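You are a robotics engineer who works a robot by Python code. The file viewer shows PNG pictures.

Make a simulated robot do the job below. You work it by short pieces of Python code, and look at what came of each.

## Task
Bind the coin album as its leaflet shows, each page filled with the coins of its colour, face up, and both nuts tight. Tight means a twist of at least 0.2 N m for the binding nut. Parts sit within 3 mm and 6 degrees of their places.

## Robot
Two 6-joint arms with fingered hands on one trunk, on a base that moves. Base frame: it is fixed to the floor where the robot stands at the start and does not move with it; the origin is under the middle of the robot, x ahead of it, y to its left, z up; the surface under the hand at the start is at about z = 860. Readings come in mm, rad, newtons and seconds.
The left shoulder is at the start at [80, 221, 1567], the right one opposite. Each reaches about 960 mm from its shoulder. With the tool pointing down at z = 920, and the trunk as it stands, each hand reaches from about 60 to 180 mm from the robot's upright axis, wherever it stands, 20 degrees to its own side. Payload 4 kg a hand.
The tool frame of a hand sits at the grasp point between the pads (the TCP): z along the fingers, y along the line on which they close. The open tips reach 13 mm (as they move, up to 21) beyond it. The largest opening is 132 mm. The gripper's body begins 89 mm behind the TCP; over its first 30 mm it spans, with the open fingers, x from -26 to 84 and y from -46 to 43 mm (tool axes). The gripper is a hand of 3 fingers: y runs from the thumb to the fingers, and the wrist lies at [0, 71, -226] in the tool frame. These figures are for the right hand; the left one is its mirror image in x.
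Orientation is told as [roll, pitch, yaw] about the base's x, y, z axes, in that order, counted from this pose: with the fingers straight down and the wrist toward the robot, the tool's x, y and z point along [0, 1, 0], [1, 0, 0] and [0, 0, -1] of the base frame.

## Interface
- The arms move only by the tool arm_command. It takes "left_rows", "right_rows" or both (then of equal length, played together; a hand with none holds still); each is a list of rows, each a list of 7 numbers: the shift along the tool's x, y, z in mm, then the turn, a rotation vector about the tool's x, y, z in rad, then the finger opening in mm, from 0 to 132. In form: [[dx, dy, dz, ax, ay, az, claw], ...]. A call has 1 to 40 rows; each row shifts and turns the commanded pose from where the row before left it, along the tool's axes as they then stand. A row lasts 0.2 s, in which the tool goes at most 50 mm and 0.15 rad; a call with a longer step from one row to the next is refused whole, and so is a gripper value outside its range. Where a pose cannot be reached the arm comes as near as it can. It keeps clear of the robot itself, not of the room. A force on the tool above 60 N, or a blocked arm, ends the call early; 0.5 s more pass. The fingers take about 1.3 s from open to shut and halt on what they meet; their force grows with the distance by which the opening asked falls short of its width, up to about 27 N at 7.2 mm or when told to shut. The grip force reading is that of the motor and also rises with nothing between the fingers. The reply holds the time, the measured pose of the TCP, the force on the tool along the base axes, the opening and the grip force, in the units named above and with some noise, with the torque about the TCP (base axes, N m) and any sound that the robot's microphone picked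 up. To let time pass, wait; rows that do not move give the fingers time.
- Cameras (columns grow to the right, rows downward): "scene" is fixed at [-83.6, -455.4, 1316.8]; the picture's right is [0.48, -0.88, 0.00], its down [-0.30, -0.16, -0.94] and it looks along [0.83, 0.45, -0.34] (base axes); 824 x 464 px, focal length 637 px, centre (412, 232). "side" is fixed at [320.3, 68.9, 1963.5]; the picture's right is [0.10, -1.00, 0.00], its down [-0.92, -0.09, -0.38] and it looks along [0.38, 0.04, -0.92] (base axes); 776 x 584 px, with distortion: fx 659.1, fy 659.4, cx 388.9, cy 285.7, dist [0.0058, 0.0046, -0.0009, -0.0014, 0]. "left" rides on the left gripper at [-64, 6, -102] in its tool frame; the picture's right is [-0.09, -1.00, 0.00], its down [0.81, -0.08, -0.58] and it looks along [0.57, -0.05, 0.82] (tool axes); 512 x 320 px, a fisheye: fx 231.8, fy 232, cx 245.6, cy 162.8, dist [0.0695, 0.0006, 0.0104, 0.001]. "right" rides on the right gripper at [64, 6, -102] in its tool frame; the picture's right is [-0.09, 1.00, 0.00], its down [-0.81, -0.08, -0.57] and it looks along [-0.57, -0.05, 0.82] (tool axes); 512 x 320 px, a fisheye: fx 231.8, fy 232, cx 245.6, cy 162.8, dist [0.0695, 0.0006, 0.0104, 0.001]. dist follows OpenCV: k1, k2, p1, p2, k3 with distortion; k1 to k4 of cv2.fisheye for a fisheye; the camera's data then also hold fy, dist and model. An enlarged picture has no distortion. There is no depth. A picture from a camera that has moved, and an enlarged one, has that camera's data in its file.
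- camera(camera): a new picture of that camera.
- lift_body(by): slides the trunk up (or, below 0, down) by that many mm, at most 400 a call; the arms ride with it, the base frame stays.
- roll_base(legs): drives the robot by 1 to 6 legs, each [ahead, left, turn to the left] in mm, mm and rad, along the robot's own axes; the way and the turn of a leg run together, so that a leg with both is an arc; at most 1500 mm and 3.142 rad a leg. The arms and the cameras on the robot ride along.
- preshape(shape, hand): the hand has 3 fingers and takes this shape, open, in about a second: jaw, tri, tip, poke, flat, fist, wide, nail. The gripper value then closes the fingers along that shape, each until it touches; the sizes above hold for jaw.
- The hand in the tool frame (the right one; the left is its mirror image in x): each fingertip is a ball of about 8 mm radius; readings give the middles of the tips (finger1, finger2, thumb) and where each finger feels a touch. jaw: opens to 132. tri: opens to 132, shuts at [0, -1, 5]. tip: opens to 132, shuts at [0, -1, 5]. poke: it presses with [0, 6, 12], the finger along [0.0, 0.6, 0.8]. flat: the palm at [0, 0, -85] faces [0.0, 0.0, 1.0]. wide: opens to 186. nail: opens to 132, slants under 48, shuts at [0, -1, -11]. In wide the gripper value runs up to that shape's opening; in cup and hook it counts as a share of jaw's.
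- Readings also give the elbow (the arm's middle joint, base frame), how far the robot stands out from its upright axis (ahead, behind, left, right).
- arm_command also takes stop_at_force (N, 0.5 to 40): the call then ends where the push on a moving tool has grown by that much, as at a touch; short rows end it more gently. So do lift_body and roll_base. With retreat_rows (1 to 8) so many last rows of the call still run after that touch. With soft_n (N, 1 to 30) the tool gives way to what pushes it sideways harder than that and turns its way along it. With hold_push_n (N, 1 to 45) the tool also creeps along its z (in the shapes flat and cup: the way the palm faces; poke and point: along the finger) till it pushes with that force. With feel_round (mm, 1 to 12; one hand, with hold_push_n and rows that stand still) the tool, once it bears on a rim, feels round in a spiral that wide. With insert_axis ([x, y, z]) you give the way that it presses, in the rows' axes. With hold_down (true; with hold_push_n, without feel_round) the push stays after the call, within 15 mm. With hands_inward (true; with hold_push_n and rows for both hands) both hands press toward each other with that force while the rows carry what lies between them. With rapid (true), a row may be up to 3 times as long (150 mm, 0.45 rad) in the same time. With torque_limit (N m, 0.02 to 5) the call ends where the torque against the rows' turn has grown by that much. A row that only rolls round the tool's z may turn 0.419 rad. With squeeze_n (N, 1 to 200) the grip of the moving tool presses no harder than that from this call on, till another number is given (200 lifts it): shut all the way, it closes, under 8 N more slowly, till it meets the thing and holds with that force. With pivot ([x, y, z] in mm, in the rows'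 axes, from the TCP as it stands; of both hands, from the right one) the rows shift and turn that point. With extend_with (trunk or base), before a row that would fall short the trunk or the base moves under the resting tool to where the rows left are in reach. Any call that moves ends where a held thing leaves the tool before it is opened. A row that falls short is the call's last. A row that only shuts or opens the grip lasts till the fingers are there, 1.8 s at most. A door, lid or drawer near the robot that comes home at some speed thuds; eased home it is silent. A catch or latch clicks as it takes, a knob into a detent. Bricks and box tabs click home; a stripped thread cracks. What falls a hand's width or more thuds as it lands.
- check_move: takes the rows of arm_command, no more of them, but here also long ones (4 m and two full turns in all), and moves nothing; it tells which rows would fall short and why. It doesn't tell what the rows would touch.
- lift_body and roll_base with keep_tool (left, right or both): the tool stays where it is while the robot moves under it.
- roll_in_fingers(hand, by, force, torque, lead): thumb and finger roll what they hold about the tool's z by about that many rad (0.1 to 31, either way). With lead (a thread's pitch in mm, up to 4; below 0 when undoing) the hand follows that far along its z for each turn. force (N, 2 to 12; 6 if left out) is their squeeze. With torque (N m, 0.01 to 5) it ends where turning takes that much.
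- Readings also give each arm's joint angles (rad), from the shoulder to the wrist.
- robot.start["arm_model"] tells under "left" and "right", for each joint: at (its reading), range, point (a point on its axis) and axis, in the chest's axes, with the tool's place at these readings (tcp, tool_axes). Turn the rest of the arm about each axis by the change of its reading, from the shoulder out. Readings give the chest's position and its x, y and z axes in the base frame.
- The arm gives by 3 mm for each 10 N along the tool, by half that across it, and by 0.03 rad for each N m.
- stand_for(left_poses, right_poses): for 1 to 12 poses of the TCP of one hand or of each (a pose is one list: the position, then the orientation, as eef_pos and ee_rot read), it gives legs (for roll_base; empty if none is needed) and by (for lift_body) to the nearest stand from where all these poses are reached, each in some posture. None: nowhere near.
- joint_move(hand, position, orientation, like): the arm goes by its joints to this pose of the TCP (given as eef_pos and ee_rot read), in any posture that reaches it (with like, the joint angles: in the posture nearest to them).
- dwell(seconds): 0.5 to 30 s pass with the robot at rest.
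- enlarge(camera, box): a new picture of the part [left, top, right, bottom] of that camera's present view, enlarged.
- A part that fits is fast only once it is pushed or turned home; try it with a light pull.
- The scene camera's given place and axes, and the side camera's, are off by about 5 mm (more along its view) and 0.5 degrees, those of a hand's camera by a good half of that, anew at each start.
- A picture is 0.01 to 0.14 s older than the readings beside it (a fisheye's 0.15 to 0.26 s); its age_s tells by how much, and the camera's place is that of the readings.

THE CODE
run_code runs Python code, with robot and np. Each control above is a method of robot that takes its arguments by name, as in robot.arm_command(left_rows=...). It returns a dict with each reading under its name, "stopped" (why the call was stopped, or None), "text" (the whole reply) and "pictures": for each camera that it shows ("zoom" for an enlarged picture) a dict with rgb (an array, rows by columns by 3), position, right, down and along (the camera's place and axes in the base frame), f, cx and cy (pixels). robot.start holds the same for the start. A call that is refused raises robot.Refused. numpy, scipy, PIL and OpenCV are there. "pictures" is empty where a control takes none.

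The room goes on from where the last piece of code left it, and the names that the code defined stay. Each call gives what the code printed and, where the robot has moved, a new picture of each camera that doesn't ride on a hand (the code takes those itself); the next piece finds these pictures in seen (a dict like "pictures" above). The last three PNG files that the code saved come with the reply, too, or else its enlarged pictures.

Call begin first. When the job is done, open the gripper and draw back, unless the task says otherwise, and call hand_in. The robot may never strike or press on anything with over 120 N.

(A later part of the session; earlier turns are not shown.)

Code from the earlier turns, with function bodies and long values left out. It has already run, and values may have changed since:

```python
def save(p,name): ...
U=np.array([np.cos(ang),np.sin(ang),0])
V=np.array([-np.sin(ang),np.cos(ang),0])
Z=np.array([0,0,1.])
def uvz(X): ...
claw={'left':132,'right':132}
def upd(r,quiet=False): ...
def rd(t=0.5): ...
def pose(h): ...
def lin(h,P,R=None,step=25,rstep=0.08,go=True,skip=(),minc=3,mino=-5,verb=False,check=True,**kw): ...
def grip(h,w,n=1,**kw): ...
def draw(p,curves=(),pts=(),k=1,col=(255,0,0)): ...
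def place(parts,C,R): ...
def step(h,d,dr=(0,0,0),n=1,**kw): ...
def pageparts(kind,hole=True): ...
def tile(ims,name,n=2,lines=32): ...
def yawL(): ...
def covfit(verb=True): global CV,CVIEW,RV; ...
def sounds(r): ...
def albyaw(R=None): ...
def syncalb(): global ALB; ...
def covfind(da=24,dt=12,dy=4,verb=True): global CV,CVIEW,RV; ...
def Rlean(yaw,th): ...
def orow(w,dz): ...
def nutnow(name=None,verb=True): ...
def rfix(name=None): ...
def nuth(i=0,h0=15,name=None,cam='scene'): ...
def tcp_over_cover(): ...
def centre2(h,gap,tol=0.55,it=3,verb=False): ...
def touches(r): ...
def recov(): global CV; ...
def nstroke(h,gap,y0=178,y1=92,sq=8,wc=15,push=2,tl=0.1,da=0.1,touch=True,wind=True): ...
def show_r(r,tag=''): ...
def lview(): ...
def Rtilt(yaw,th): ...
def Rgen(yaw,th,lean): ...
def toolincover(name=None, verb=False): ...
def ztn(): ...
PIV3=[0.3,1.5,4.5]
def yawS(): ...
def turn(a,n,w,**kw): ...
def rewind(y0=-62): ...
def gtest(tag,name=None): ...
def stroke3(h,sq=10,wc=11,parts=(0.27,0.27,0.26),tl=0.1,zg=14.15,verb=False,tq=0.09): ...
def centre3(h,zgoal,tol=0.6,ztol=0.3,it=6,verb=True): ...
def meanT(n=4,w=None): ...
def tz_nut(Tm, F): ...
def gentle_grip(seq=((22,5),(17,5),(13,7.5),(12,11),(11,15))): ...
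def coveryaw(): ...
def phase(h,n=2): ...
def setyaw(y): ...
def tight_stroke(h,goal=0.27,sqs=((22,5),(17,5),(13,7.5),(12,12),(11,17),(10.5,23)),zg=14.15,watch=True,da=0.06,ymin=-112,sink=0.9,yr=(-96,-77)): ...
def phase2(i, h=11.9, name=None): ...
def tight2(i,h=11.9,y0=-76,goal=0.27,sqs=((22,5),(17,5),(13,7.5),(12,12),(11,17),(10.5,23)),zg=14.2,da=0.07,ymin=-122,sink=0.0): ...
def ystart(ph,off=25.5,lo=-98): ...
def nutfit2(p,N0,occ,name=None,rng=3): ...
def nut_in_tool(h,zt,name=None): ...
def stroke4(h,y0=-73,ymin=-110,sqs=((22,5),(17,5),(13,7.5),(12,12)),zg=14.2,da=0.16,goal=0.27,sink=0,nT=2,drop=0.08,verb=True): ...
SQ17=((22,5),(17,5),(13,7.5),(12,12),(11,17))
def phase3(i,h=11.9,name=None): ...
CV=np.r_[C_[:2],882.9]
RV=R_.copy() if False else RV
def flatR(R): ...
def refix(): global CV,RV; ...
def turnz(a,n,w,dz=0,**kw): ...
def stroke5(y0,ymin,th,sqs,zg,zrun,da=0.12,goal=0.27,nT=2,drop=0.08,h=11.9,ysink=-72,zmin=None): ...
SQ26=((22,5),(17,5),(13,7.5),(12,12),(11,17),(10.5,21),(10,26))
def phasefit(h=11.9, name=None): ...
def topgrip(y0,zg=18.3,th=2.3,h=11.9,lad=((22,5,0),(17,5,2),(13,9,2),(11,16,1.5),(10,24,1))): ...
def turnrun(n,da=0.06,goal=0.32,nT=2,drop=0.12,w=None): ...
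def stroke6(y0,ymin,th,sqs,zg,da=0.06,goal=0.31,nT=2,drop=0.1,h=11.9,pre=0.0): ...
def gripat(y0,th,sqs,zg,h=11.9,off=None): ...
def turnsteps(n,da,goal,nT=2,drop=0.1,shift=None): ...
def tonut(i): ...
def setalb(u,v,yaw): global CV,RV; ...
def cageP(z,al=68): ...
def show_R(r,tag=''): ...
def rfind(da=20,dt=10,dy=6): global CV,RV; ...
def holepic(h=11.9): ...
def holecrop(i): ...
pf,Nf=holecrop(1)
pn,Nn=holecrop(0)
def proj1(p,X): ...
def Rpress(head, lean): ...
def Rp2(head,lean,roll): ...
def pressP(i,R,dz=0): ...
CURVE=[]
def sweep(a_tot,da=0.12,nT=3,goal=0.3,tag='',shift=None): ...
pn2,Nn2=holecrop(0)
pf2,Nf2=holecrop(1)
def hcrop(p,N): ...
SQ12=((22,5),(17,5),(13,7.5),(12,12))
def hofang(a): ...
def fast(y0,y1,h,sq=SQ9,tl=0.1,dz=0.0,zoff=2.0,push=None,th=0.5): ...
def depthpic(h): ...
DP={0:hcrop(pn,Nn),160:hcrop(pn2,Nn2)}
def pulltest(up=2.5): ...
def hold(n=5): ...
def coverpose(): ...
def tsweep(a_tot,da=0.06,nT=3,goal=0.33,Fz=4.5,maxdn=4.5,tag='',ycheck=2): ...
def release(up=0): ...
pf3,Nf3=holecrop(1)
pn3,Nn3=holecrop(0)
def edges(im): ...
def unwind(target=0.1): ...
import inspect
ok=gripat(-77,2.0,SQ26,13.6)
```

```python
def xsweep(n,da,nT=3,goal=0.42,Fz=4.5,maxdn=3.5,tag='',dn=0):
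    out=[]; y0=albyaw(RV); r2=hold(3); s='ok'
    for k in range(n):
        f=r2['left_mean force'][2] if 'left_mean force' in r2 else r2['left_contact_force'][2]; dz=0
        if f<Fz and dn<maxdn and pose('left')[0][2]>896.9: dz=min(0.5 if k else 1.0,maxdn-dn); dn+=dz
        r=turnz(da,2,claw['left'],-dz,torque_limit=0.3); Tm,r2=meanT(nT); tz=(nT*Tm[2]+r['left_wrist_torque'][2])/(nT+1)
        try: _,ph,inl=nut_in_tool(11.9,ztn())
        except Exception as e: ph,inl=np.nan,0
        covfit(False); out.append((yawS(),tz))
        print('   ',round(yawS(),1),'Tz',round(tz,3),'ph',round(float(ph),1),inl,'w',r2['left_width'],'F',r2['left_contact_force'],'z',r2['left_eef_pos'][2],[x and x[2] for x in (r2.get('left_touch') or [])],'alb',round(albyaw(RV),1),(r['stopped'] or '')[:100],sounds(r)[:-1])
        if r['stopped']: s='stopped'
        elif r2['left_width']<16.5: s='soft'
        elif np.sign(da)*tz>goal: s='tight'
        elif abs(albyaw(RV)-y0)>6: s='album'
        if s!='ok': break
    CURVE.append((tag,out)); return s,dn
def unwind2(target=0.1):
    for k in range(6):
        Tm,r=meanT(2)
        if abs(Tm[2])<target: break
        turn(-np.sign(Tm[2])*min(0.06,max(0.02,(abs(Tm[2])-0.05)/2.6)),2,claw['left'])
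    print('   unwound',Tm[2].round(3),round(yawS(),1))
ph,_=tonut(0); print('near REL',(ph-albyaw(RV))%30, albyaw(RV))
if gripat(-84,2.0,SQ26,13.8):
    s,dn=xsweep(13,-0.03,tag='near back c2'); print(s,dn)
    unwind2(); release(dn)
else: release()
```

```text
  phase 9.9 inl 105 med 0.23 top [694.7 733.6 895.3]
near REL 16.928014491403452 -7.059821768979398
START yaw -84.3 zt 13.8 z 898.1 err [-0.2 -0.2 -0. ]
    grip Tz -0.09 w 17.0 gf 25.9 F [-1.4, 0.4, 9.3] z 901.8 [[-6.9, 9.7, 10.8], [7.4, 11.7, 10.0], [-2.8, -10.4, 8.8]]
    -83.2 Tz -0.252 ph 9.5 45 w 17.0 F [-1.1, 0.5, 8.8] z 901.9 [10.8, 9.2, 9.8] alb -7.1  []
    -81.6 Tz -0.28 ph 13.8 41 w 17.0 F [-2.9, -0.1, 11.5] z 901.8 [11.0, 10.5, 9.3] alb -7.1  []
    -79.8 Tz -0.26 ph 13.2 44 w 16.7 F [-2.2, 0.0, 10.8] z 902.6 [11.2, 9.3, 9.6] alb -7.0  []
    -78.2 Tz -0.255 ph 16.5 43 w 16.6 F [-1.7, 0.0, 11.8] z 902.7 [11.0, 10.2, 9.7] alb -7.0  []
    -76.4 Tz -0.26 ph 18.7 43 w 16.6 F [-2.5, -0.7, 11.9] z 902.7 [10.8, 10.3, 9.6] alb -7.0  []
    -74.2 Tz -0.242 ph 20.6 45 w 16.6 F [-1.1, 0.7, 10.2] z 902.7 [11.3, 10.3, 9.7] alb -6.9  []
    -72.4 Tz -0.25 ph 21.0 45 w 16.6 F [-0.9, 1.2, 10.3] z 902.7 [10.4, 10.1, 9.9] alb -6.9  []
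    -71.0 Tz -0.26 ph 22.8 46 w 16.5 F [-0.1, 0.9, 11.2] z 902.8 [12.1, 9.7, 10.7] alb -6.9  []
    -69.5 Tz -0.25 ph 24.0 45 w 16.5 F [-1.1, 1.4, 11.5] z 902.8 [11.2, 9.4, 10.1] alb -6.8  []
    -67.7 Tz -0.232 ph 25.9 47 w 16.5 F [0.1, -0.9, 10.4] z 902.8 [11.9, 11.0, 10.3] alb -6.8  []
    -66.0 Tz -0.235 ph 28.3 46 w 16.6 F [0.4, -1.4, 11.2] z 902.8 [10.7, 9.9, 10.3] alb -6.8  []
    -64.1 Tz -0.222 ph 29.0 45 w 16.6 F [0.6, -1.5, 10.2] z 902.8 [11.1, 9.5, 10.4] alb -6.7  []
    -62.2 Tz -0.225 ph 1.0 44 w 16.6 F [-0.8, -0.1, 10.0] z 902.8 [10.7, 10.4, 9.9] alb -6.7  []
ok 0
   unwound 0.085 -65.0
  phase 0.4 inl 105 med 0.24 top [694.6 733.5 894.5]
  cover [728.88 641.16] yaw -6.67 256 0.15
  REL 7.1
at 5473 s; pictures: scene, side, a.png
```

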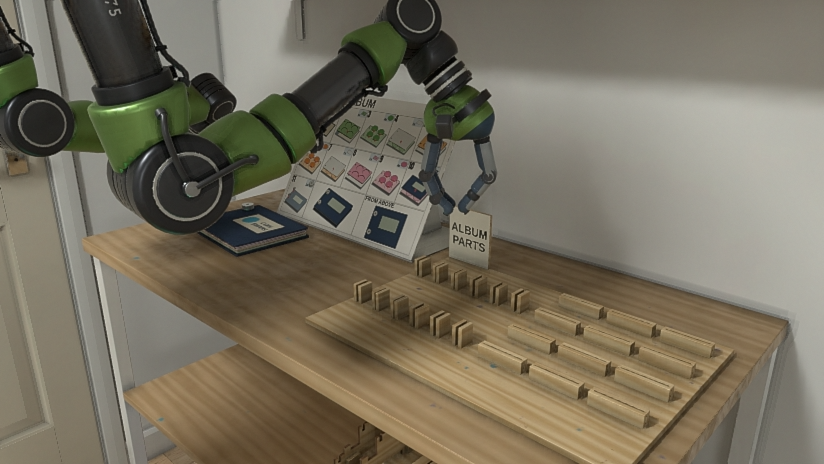

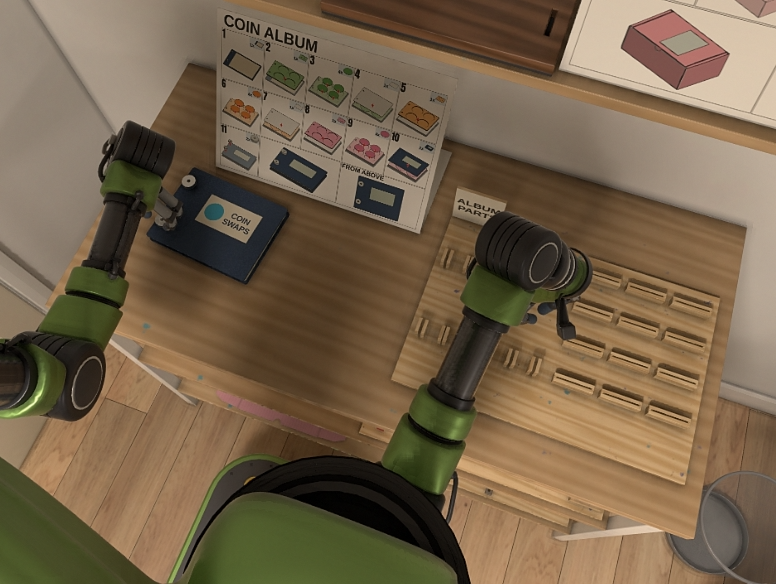

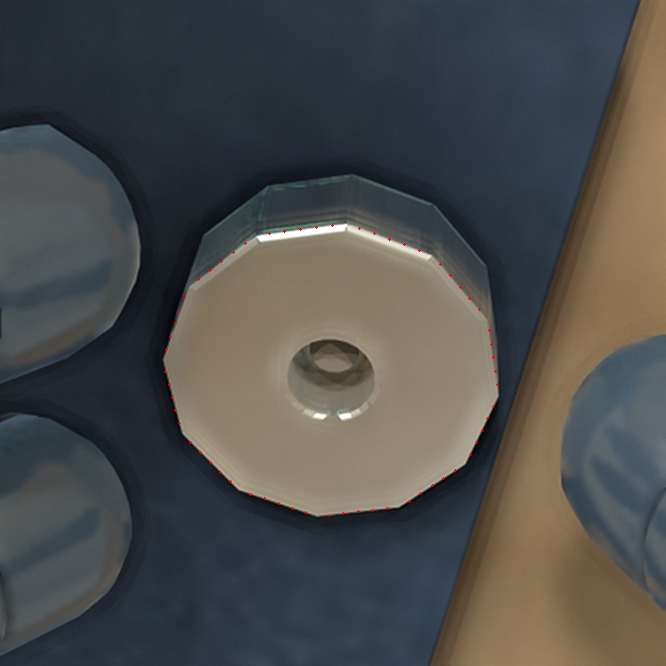

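```python
ph,_=tonut(0); print('near REL',(ph-albyaw(RV))%30, albyaw(RV))
if gripat(-71,2.0,SQ26,13.4):
    s,dn=xsweep(19,0.03,goal=0.385,Fz=4.0,tag='near fwd c3'); print(s,dn)
    unwind2(); release(dn)
else: release()
```

```text
phase 0.4 inl 106 med 0.15 top [694.9 733.5 894.5]
near REL 7.098931243317642 -6.668104414759156
START yaw -70.9 zt 13.3 z 897.6 err [ 0.  -0.5  0.1]
    grip Tz 0.003 w 16.5 gf 17.4 F [0.7, 1.1, -0.4] z 896.9 [[-7.9, 11.1, 4.3], [7.8, 12.5, 4.8], [-0.4, -8.9, 3.2]]
    -72.4 Tz 0.08 ph 1.3 59 w 16.6 F [0.3, 1.0, -1.0] z 896.4 [4.2, 3.7, 2.9] alb -6.9  []
    -74.2 Tz 0.15 ph 2.5 52 w 16.6 F [0.3, -1.0, -0.8] z 897.1 [4.0, 4.5, 3.1] alb -7.0  []
    -75.6 Tz 0.195 ph 4.3 53 w 16.6 F [1.1, -0.7, 0.6] z 896.9 [4.1, 4.7, 3.5] alb -6.9  []
    -77.4 Tz 0.22 ph 27.1 53 w 16.6 F [0.7, 1.4, -0.4] z 897.1 [4.1, 4.1, 2.8] alb -7.1  []
    -79.3 Tz 0.252 ph 29.2 54 w 16.6 F [1.2, -0.8, 0.4] z 896.8 [3.5, 4.3, 2.6] alb -7.1  []
    -80.9 Tz 0.25 ph 25.4 57 w 16.6 F [1.0, -0.8, 1.1] z 897.5 [4.5, 4.6, 3.2] alb -7.4  []
    -82.7 Tz 0.277 ph 24.8 57 w 16.6 F [2.5, -0.4, 0.4] z 897.5 [3.7, 3.5, 2.5] alb -7.4  []
    -84.5 Tz 0.23 ph 23.5 60 w 17.4 F [0.2, 0.6, 0.6] z 895.8 [3.8, 3.8, 2.6] alb -7.9  []
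    -85.7 Tz 0.262 ph 22.0 61 w 17.4 F [0.2, 1.0, 0.0] z 895.8 [4.8, 3.9, 2.6] alb -8.0  []
    -87.5 Tz 0.268 ph 19.0 59 w 17.4 F [2.4, -0.1, -0.3] z 895.8 [3.9, 3.6, 2.6] alb -8.0  []
    -89.2 Tz 0.258 ph 19.2 59 w 17.4 F [0.5, 1.5, 0.0] z 897.4 [3.8, 4.0, 2.7] alb -8.0  []
    -91.0 Tz 0.29 ph 16.3 56 w 17.5 F [0.5, 2.5, 1.3] z 897.1 [3.4, 4.1, 3.1] alb -8.1  []
    -92.7 Tz 0.29 ph 15.4 55 w 17.5 F [0.0, 1.4, 2.9] z 897.1 [3.2, 3.5, 3.3] alb -8.1  []
    -94.3 Tz 0.27 ph 14.3 59 w 17.5 F [0.9, 0.7, 3.8] z 897.0 [3.9, 4.0, 3.2] alb -8.1  []
    -96.4 Tz 0.288 ph 12.2 58 w 17.5 F [2.3, -0.1, 1.2] z 897.1 [5.1, 3.5, 3.1] alb -8.1  []
    -97.9 Tz 0.3 ph 10.2 60 w 17.5 F [2.9, -1.1, 2.1] z 897.1 [3.8, 4.0, 2.5] alb -8.2  []
    -99.7 Tz 0.315 ph 9.6 63 w 17.5 F [3.2, -0.7, 2.7] z 897.1 [4.1, 3.9, 2.4] alb -8.2  []
    -101.5 Tz 0.322 ph 5.6 61 w 17.5 F [3.4, -0.1, 2.0] z 897.1 [4.2, 3.9, 3.5] alb -8.2  []
    -102.8 Tz 0.31 ph 5.6 56 w 17.5 F [2.6, -1.0, 2.3] z 897.1 [3.6, 4.0, 2.1] alb -8.2  []
ok 3.5
   unwound 0.09 -98.3
  phase 6.6 inl 99 med 0.36 top [694.6 734.1 895.3]
  cover [725.85 640.  ] yaw -8.17 257 0.15
  REL 14.8
at 5541 s; pictures: scene, side, a.png
```

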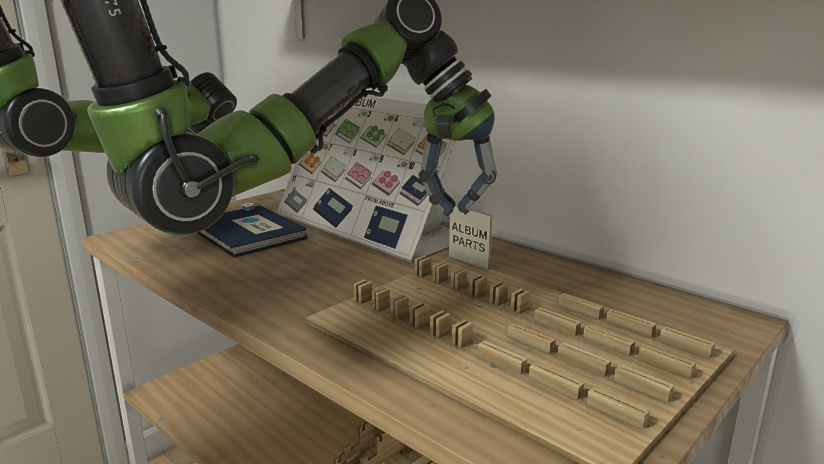

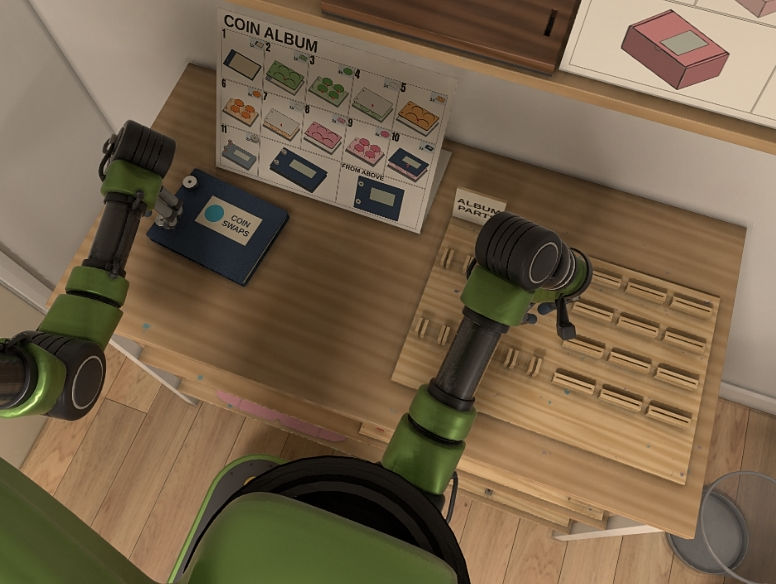

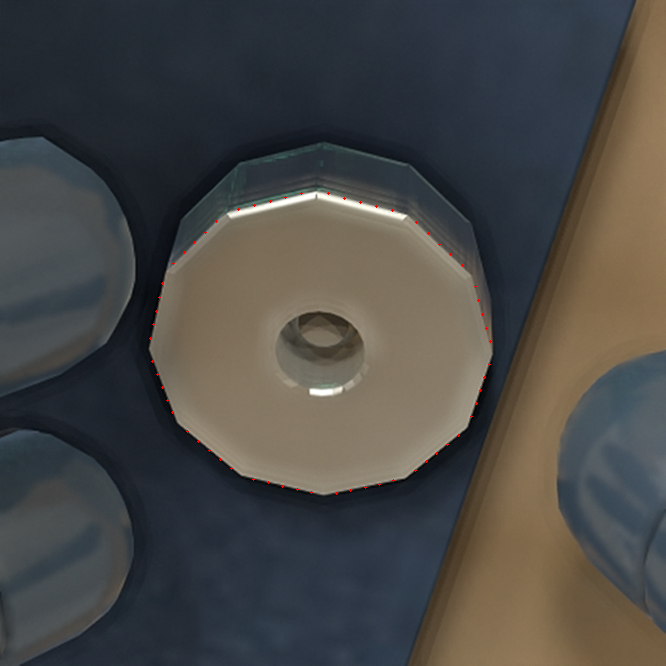

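```python
ph,_=tonut(0); print('near REL',(ph-albyaw(RV))%30, albyaw(RV))
if gripat(-95,2.0,SQ26,13.5):
    s,dn=xsweep(14,0.03,goal=0.39,Fz=5.0,maxdn=4.0,tag='near fwd c4'); print(s,dn)
    unwind2(); release(dn)
else: release()
```

```text
phase 7.0 inl 102 med 0.38 top [694.2 733.4 895.3]
near REL 15.184034340946923 -8.170736140257631
START yaw -94.6 zt 13.4 z 897.7 err [ 0.3 -0.   0.1]
    grip Tz 0.033 w 18.6 gf 18.1 F [0.9, -0.8, 0.8] z 897.5 [[-7.9, 11.4, 4.0], [8.0, 12.9, 5.6], [0.1, -10.6, 2.8]]
    -96.5 Tz 0.108 ph 8.9 61 w 18.6 F [1.4, -1.4, 1.6] z 896.9 [4.2, 5.5, 2.6] alb -8.2  []
    -97.9 Tz 0.188 ph 8.0 57 w 18.6 F [0.2, -1.6, 1.7] z 897.1 [4.7, 4.9, 2.8] alb -8.2  []
    -99.4 Tz 0.205 ph 3.9 61 w 18.8 F [-0.1, 2.8, 2.0] z 896.8 [3.4, 4.3, 3.1] alb -8.3  []
    -101.0 Tz 0.275 ph 7.8 59 w 18.9 F [3.3, -0.5, 1.3] z 896.8 [4.6, 4.5, 3.6] alb -8.3  []
    -102.8 Tz 0.288 ph 2.2 59 w 19.1 F [1.6, 0.8, 1.7] z 896.7 [4.3, 3.9, 3.0] alb -8.3  []
    -104.6 Tz 0.255 ph 2.1 58 w 19.3 F [0.1, 1.7, 2.3] z 896.7 [3.1, 4.0, 3.3] alb -8.3  []
    -106.4 Tz 0.238 ph 26.8 52 w 19.3 F [1.3, -0.8, 2.4] z 896.6 [2.3, 4.0, 2.7] alb -8.3  []
    -108.0 Tz 0.3 ph 0.6 57 w 19.4 F [2.4, -1.8, 2.3] z 896.7 [3.3, 3.7, 3.2] alb -8.3  []
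    -109.4 Tz 0.355 ph 27.1 56 w 19.4 F [2.5, -1.5, 1.9] z 896.7 [2.2, 3.7, 3.0] alb -8.3  []
    -111.3 Tz 0.353 ph 26.9 58 w 19.2 F [2.0, -1.7, 1.7] z 896.7 [2.9, 4.2, 2.9] alb -8.4  []
    -113.2 Tz 0.345 ph 21.8 47 w 19.2 F [1.7, -0.9, 2.3] z 896.7 [2.3, 3.5, 3.2] alb -8.6  []
    -114.6 Tz 0.338 ph 26.1 61 w 19.1 F [0.3, -1.4, 1.8] z 896.8 [3.3, 3.6, 2.7] alb -8.8  []
    -116.7 Tz 0.365 ph 23.7 62 w 19.1 F [1.8, -0.7, 2.2] z 896.8 [3.3, 3.9, 4.3] alb -8.8  []
    -118.7 Tz 0.04 ph 15.6 43 w 14.7 F [1.2, -0.1, -0.1] z 897.0 [3.2, 2.6, 2.4] alb -8.7  []
soft 1.5
   unwound 0.08 -118.7
  phase 15.3 inl 100 med 0.23 top [692.3 733.1 895.3]
  cover [722.86 640.29] yaw -8.61 257 0.14
  REL 23.9
at 5590 s; pictures: scene, side, a.png
```

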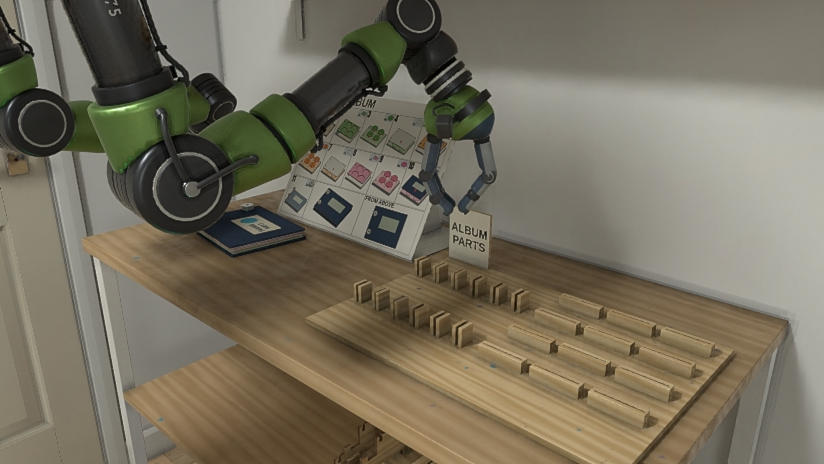

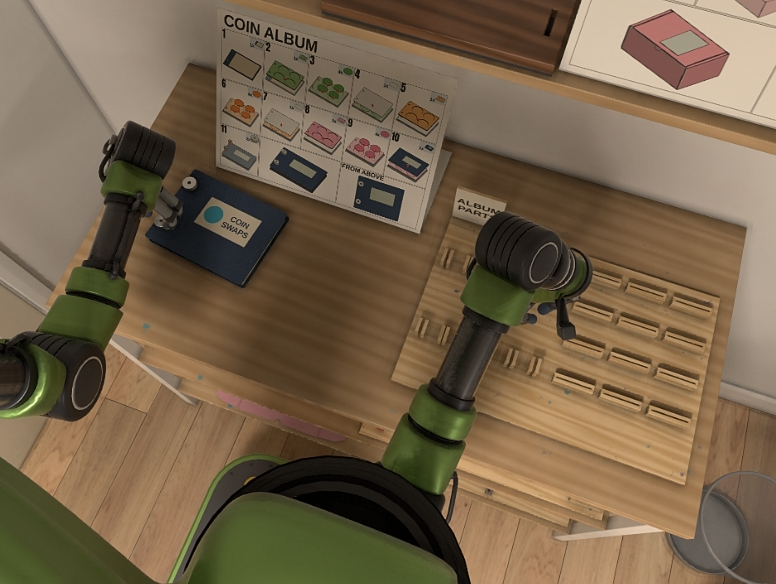

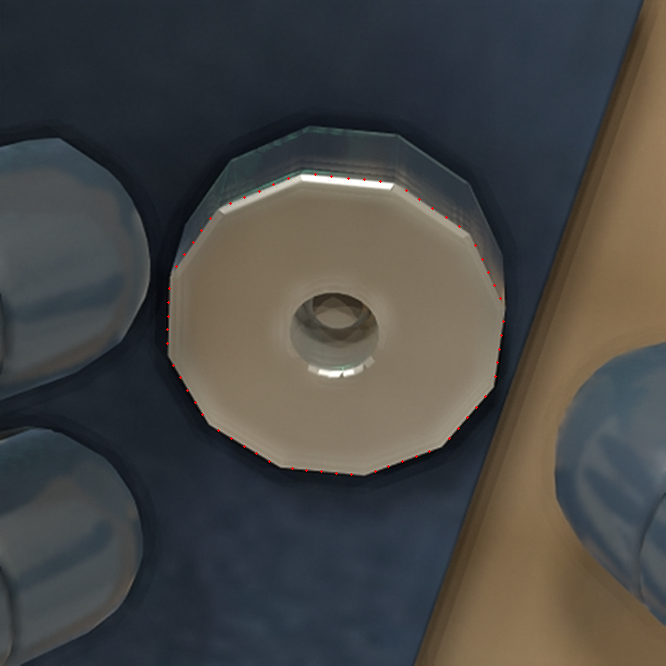

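```python
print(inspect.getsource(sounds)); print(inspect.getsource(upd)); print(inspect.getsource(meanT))
SND=[]
_upd0=upd
def upd(r):
    t=r.get('text','')
    for l in t.split('\n'):
        if any(w in l.lower() for w in ('sound','crack','click','thud','heard','micro')): SND.append(l); print('   !!',l)
    return _upd0(r)
ph,_=tonut(0); print('near REL',(ph-albyaw(RV))%30, albyaw(RV))
if gripat(-72,2.0,SQ26,13.7):
    s,dn=xsweep(7,0.03,goal=0.30,Fz=4.0,maxdn=3.0,tag='near fwd c5'); print(s,dn)
    unwind2(); release(dn)
else: release()
```

```text
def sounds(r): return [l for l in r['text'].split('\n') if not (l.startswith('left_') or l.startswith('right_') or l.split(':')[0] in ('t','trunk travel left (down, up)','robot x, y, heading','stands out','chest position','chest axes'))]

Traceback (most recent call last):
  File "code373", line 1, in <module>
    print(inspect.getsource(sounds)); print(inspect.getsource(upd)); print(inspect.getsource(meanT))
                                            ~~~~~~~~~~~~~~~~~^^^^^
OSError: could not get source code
at 5590 s; pictures: none, as the robot has not moved
```

```python
SND=[]
if '_upd0' not in globals(): _upd0=upd
def upd(r):
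    for l in sounds(r)[:-1]:
        if l.strip(): SND.append(l); print('   !!',l[:200])
    return _upd0(r)
ph,_=tonut(0); print('near REL',(ph-albyaw(RV))%30, albyaw(RV))
if gripat(-72,2.0,SQ26,13.7):
    s,dn=xsweep(7,0.03,goal=0.30,Fz=4.0,maxdn=3.0,tag='near fwd c5'); print(s,dn)
    unwind2(); release(dn)
else: release()
```

```text
phase 15.4 inl 106 med 0.22 top [692.4 733.6 895.3]
near REL 23.989926912363174 -8.612179954445319
START yaw -72.2 zt 13.7 z 898.0 err [ 0.4 -0.3 -0. ]
    grip Tz 0.053 w 19.4 gf 25.6 F [0.3, 0.0, -0.2] z 896.3 [[-8.7, 11.1, 3.6], [8.1, 13.8, 5.1], [1.1, -8.9, 3.1]]
    -73.6 Tz 0.175 ph 16.2 66 w 19.4 F [1.2, -0.5, 1.0] z 896.3 [4.2, 4.8, 2.8] alb -8.6  []
    -75.4 Tz 0.208 ph 16.1 64 w 19.5 F [2.1, -1.2, -0.2] z 896.3 [3.4, 5.7, 3.2] alb -8.6  []
    -76.9 Tz 0.23 ph 15.6 64 w 19.5 F [1.9, -0.6, -0.1] z 896.3 [4.5, 4.9, 2.9] alb -8.6  []
    -78.4 Tz 0.25 ph 15.9 62 w 19.5 F [2.1, -0.6, -0.4] z 896.4 [4.1, 4.3, 2.3] alb -8.6  []
    -80.2 Tz 0.268 ph 14.1 64 w 19.5 F [0.4, -1.7, 0.2] z 897.0 [4.3, 5.5, 3.1] alb -9.0  []
    -81.7 Tz 0.268 ph 12.2 60 w 19.8 F [-0.5, 2.1, 2.4] z 896.7 [3.3, 4.3, 3.3] alb -9.0  []
    -84.0 Tz -0.005 ph 13.9 50 w 18.2 F [-1.9, 2.5, -0.8] z 896.9 [3.6, 5.1, 3.1] alb -9.6  []
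ok 0.5
   unwound -0.02 -84.0
  phase 14.2 inl 107 med 0.39 top [695.3 734.3 894.5]
  cover [723.62 640.88] yaw -9.62 261 0.16
  REL 23.8
at 5632 s; pictures: scene, side, a.png
```

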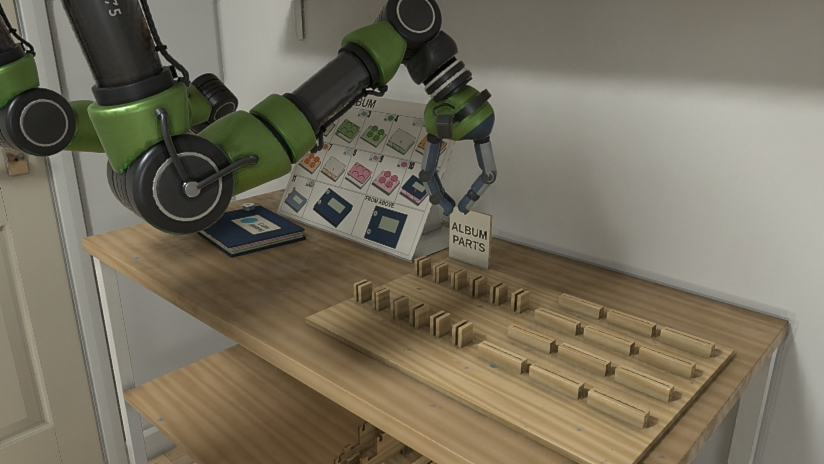

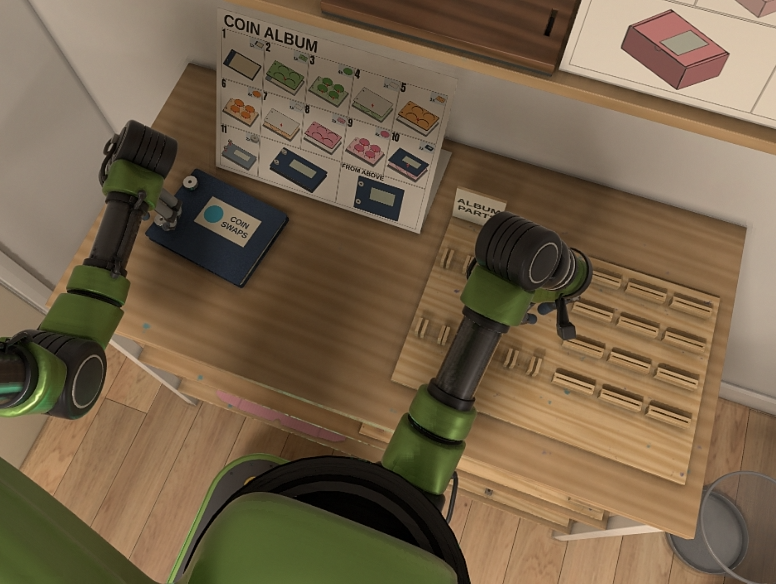

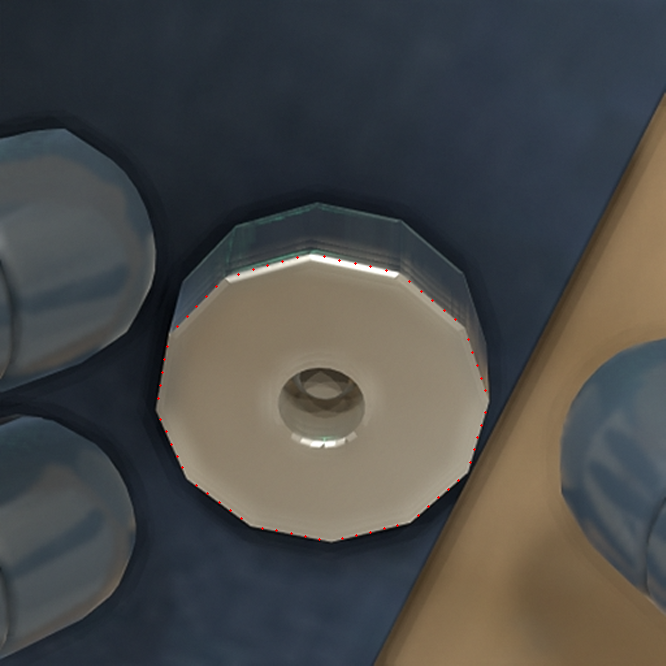

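```python
def swing(i,y0,goal=(731.4,643.2,0.0),n=6,sq=SQ17,zg=13.7,tmax=0.21):
    ph,N=tonut(i); covfit(False); syncalb(); ya=albyaw(RV); rel0=(ph-ya)%30
    c=uvz(CV)[:2]; off=np.array([(-45,45)[i],88.0])
    rot=lambda a:np.array([[np.cos(a),-np.sin(a)],[np.sin(a),np.cos(a)]])
    d2=np.array(goal[:2])+rot(np.radians(goal[2]))@off-(c+rot(np.radians(ya))@off); da=goal[2]-ya
    print('REL',round(rel0,1),'move',d2.round(1),'turn',round(da,1))
    if gripat(y0,2.0,sq,zg):
        r2=hold(3)
        if r2['left_mean force'][2]>1.0: step('left',Z*min(3.0,0.3*r2['left_mean force'][2]),n=2)
        for k in range(n):
            R=pose('left')[1]; ax=R.T@Z; d=R.T@(U*d2[0]+V*d2[1])/n; a=np.radians(da/n+(2.0*np.sign(da) if k==0 else 0))
            r=upd(robot.arm_command(left_rows=[[*map(float,d/2),*map(float,ax*a/2),claw['left']]]*2,pivot=PIV3,stop_at_force=10)); Tm,r2=meanT(2); covfit(False)
            print('   ',round(yawS(),1),'Tz',Tm[2].round(3),'w',r2['left_width'],'F',r2['left_contact_force'],'z',r2['left_eef_pos'][2],'alb',uvz(CV)[:2].round(1),round(albyaw(RV),1),r['stopped'])
            if r['stopped'] or r2['left_width']<15 or r2['left_contact_force'][2]>5 or abs(Tm[2])>tmax: break
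        unwind2(0.08)
    release()
swing(0,-108)
```

```text
phase 14.1 inl 106 med 0.24 top [695.  734.3 895.3]
REL 23.8 move [-7.6 -4. ] turn 9.6
START yaw -107.7 zt 13.8 z 898.1 err [-0.2  0.  -0.1]
    grip Tz 0.0 w 18.7 gf 12.5 F [-0.1, -1.9, -0.6] z 897.7 [[-7.8, 12.0, 3.7], [7.7, 11.7, 4.7], [-1.0, -9.8, 3.9]]
    -104.4 Tz -0.105 w 18.6 F [-0.9, 1.9, -1.1] z 899.1 alb [722.8 640.4] -9.2 None
    -103.2 Tz -0.125 w 18.6 F [0.4, -0.3, 0.3] z 899.0 alb [722.7 639.7] -8.9 None
    -101.4 Tz -0.15 w 18.6 F [-1.3, 0.9, 0.6] z 898.5 alb [722.2 638.8] -8.3 None
    -100.0 Tz -0.185 w 18.7 F [-0.1, -0.6, 1.0] z 899.5 alb [721.6 638.4] -8.0 None
    -98.5 Tz -0.23 w 18.5 F [0.4, -0.7, -1.0] z 899.0 alb [720.9 638.3] -7.4 None
   unwound -0.02 -103.4
  phase 17.5 inl 104 med 0.19 top [688.7 731.9 894.5]
  cover [721.01 638.51] yaw -7.42 257 0.16
  REL 24.9
at 5666 s; pictures: scene, side, a.png
```

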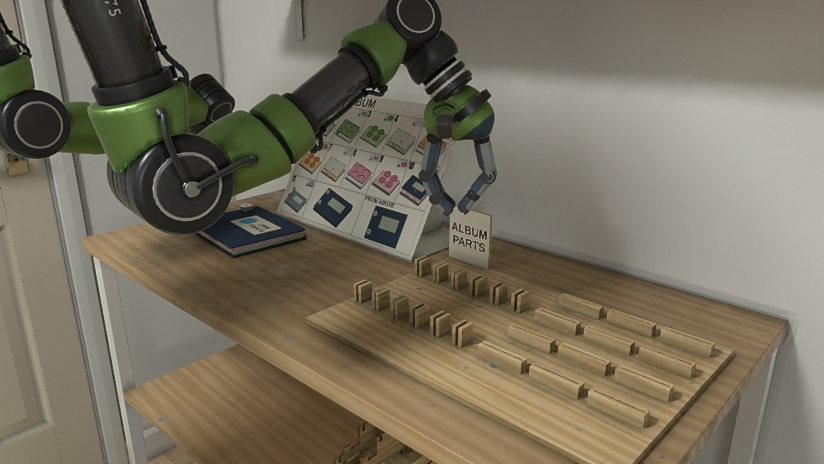

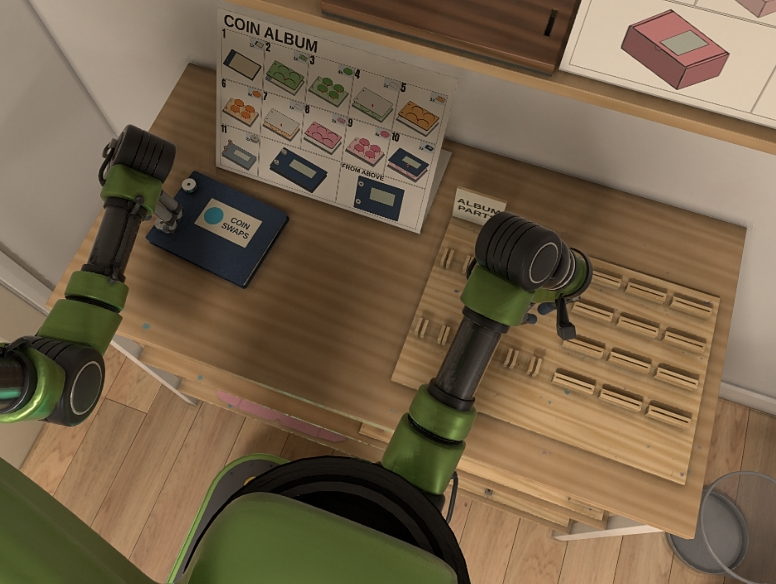

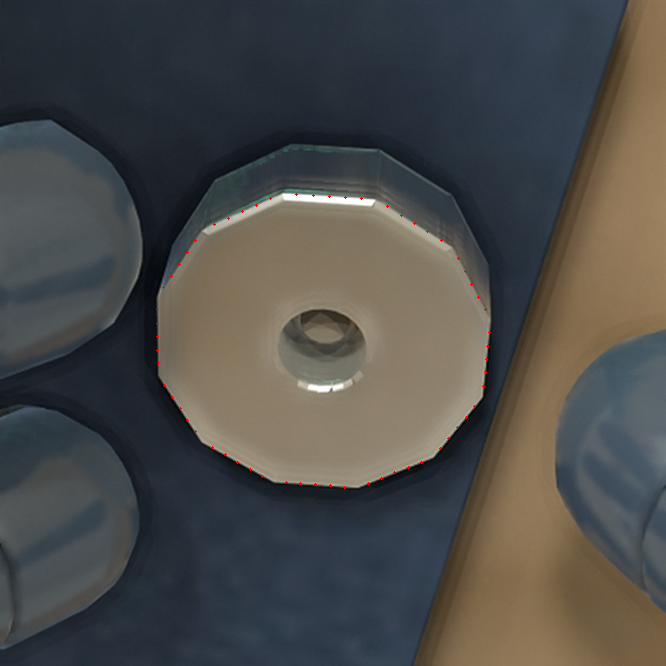

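```python
def drag(i,y0,d2,da,n=6,sq=SQ12,zg=13.7,tmax=0.17):
    ph,N=tonut(i); covfit(False); syncalb(); ya=albyaw(RV); print('REL',round((ph-ya)%30,1))
    if gripat(y0,2.0,sq,zg):
        for k in range(n):
            R=pose('left')[1]; ax=R.T@Z; d=R.T@(U*d2[0]+V*d2[1])/n; a=np.radians(da/n)
            r=upd(robot.arm_command(left_rows=[[*map(float,d/2),*map(float,ax*a/2),claw['left']]]*2,pivot=PIV3,stop_at_force=10)); Tm,r2=meanT(2)
            c=uvz(CV)[:2]+np.array(d2)/n*0.85; setalb(c[0],c[1],albyaw(RV)+da/n); covfit(False)
            print('   ',round(yawS(),1),'Tz',Tm[2].round(3),'w',r2['left_width'],'F',r2['left_contact_force'],'z',r2['left_eef_pos'][2],'alb',uvz(CV)[:2].round(1),round(albyaw(RV),1),r['stopped'])
            if r['stopped'] or r2['left_width']<15 or r2['left_contact_force'][2]>5 or abs(Tm[2])>tmax: break
        unwind2(0.08)
    grip('left',30); step('left',Z*3,n=2); rd(); step('left',Z*max(0,25-ztn()),n=3); rd()
    if abs(yawS()+90)>8: lin('left',pose('left')[0],Rtilt(-90,2.7),minc=-3,mino=10); rd()
    ph,N=phasefit(); p=covfind(da=9,dt=9,dy=4); syncalb(); covfit(); syncalb(); print('  REL',round((ph-albyaw(RV))%30,1))
    save(draw(p,[place(pageparts('cover'),CV,RV)[0]],k=1.2),'b.png')
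# far: theta_rel -179.5, theta_abs -187 -> vertex -97 ; flat at -119.5 / -74.5
drag(1,-116,(0,24),5.5,n=8)
```

```text
  phase 23.4 inl 107 med 0.31 top [777.1 720.4 894.5]
REL 0.8
START yaw -115.8 zt 13.5 z 897.8 err [-0.1  0.   0.2]
    grip Tz -0.03 w 18.8 gf 8.3 F [0.6, 0.3, 0.9] z 897.6 [[-7.2, 11.5, 4.3], [8.0, 12.5, 4.6], [0.0, -9.9, 4.4]]
    -115.5 Tz 0.0 w 18.4 F [-0.1, -1.8, -0.1] z 897.3 alb [721.  639.9] -7.0 None
    -114.7 Tz -0.015 w 18.4 F [-1.2, -1.0, -0.4] z 898.4 alb [721.4 642. ] -6.5 None
    -114.0 Tz -0.01 w 17.4 F [-2.2, -1.8, -0.1] z 897.8 alb [722.5 644.9] -5.9 None
    -113.6 Tz -0.03 w 17.3 F [-1.2, -1.7, 0.6] z 898.2 alb [723.5 647.4] -5.4 None
    -112.8 Tz -0.03 w 17.4 F [-1.7, -1.5, -0.3] z 898.5 alb [724.3 649.8] -4.8 None
    -112.3 Tz -0.005 w 17.4 F [0.0, -2.2, -0.1] z 899.0 alb [725.  652.4] -4.2 None
    -111.3 Tz -0.015 w 17.0 F [-1.1, -1.8, -0.6] z 899.7 alb [726.  655.5] -3.5 None
    -110.9 Tz -0.02 w 17.2 F [-2.1, -1.5, 0.0] z 898.6 alb [726.8 657.7] -3.0 None
   unwound -0.04 -110.9
  phase 28.4 inl 99 med 0.37 top [776.9 743.7 895.3]
  cover [726.84 657.76] yaw -2.96 234 0.11
  cover [726.85 657.76] yaw -2.96 236 0.12
  REL 1.3
at 5708 s; pictures: scene, side, b.png
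```

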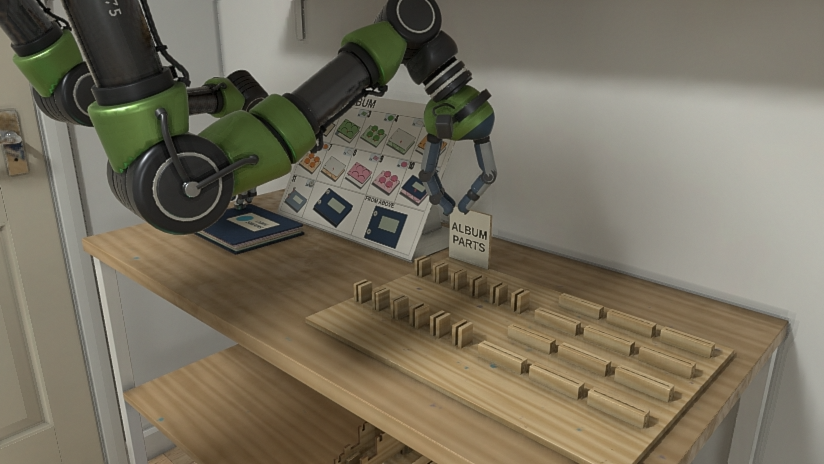

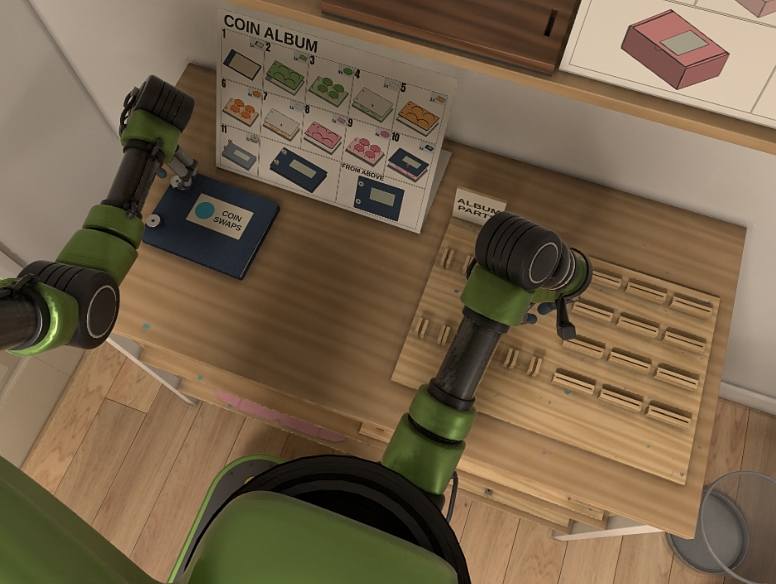

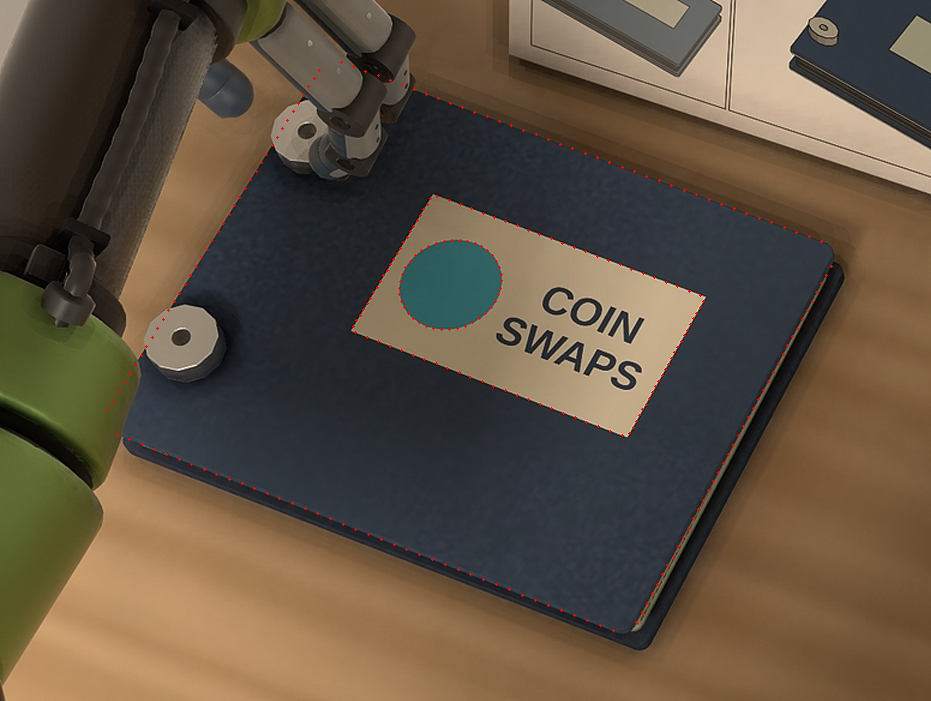

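```python
drag(0,-106,(-1.0,-17.5),3.6,n=6); coverpose()
```

```text
phase 22.0 inl 106 med 0.27 top [687.4 747.4 895.3]
REL 25.0
START yaw -105.6 zt 13.4 z 897.7 err [0.  0.5 0.3]
    grip Tz -0.013 w 17.9 gf 11.2 F [0.6, -0.3, 0.6] z 897.6 [[-6.9, 11.3, 3.7], [7.0, 13.3, 4.5], [0.0, -10.0, 3.9]]
    -105.2 Tz 0.0 w 17.9 F [0.6, 4.3, -0.8] z 897.2 alb [726.8 656.1] -2.7 None
    -104.6 Tz 0.03 w 17.2 F [0.8, 1.4, -0.2] z 896.6 alb [727.5 653.2] -2.3 None
    -104.0 Tz -0.02 w 18.3 F [-0.1, 2.2, 0.2] z 898.0 alb [727.9 650.7] -1.8 None
    -103.5 Tz 0.0 w 18.2 F [-1.2, 2.5, 0.4] z 898.5 alb [728.4 648.2] -1.5 None
    -103.2 Tz -0.005 w 17.6 F [0.1, 2.6, 0.6] z 897.5 alb [729.1 645.5] -1.0 None
    -102.1 Tz -0.035 w 18.1 F [-0.1, 2.4, 0.3] z 897.7 alb [729.7 643.2] -0.6 None
   unwound 0.005 -102.1
  phase 24.4 inl 106 med 0.28 top [685.9 730.9 894.5]
  cover [729.72 643.2 ] yaw -0.59 231 0.19
  cover [729.72 643.18] yaw -0.59 233 0.2
  REL 25.0
  coverpose [729.59 643.11 883.12] [ 0.07 -0.13  0.22  0.06 -0.23 -0.02] 504 0.26
at 5746 s; pictures: scene, side, b.png
```

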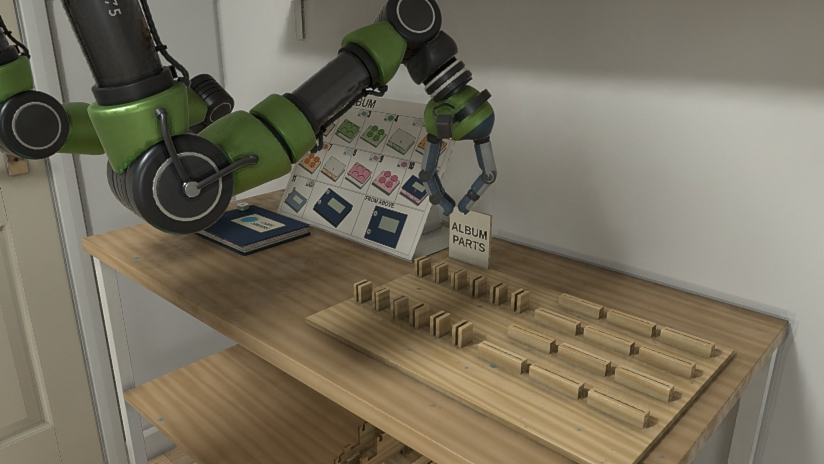

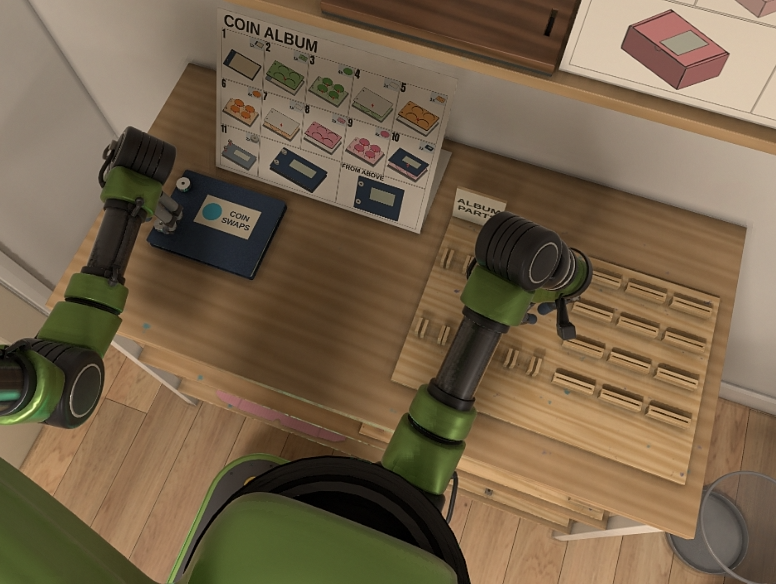

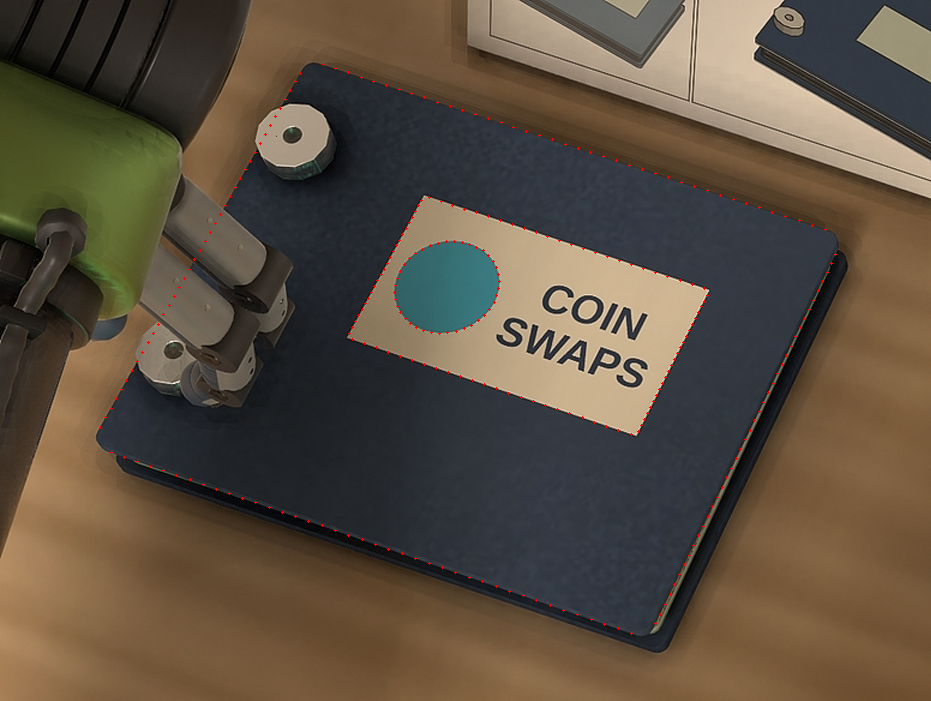

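```python
ph,_=tonut(0); print('near REL',(ph-albyaw(RV))%30, albyaw(RV))
if gripat(-104,2.0,SQ26,13.6):
    s,dn=tsweep(14,da=0.035,goal=0.31,Fz=5.5,maxdn=3.0,tag='near final'); print(s,dn)
    Tm,r=meanT(8); print('held',Tm[2].round(3),r['left_width'])
    unwind(); release(dn)
else: release()
print(SND)
```

```text
phase 24.3 inl 106 med 0.36 top [686.6 731.5 895.3]
near REL 24.872875655966077 -0.5885964114405164
START yaw -103.7 zt 13.5 z 897.8 err [ 0.4 -0.4  0.1]
    grip Tz 0.007 w 17.8 gf 17.8 F [-0.1, -1.5, -0.1] z 896.3 [[-8.1, 10.8, 4.4], [8.5, 13.7, 4.9], [0.2, -9.6, 3.3]]
    -105.8 Tz 0.028 w 16.5 gf 17.6 F [1.0, -0.2, -0.1] z 895.1 [3.1, 3.5, 2.1] alb -0.6  []
    -107.7 Tz 0.092 w 16.4 gf 23.9 F [2.2, 0.3, 0.6] z 894.8 [4.3, 4.0, 2.0] alb -0.5  []
    -109.5 Tz 0.138 w 16.4 gf 23.7 F [2.1, -0.5, 1.3] z 895.0 [3.5, 4.0, 2.3] alb -0.5  []
    -111.4 Tz 0.195 w 16.4 gf 24.7 F [2.3, -1.0, -0.4] z 894.9 [4.1, 4.4, 1.8] alb -0.5  []
    -113.1 Tz 0.228 w 16.5 gf 24.7 F [1.2, 1.0, 0.7] z 894.9 [3.9, 4.0, 1.4] alb -0.5  []
    -115.4 Tz 0.262 w 16.6 gf 25.1 F [1.5, 0.0, 0.9] z 894.9 [3.7, 4.6, 1.7] alb -0.6  []
    -117.4 Tz 0.302 w 16.5 gf 24.8 F [1.8, -0.7, -0.1] z 894.8 [4.1, 4.7, 2.4] alb -0.6  []
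ok 1.2
held 0.316 16.5
   unwound 0.07 -112.2
  phase 24.0 inl 100 med 0.19 top [685.  732.  896.2]
  cover [728.43 643.13] yaw -0.7 243 0.19
  REL 24.7
[]
at 5793 s; pictures: scene, side, a.png
```

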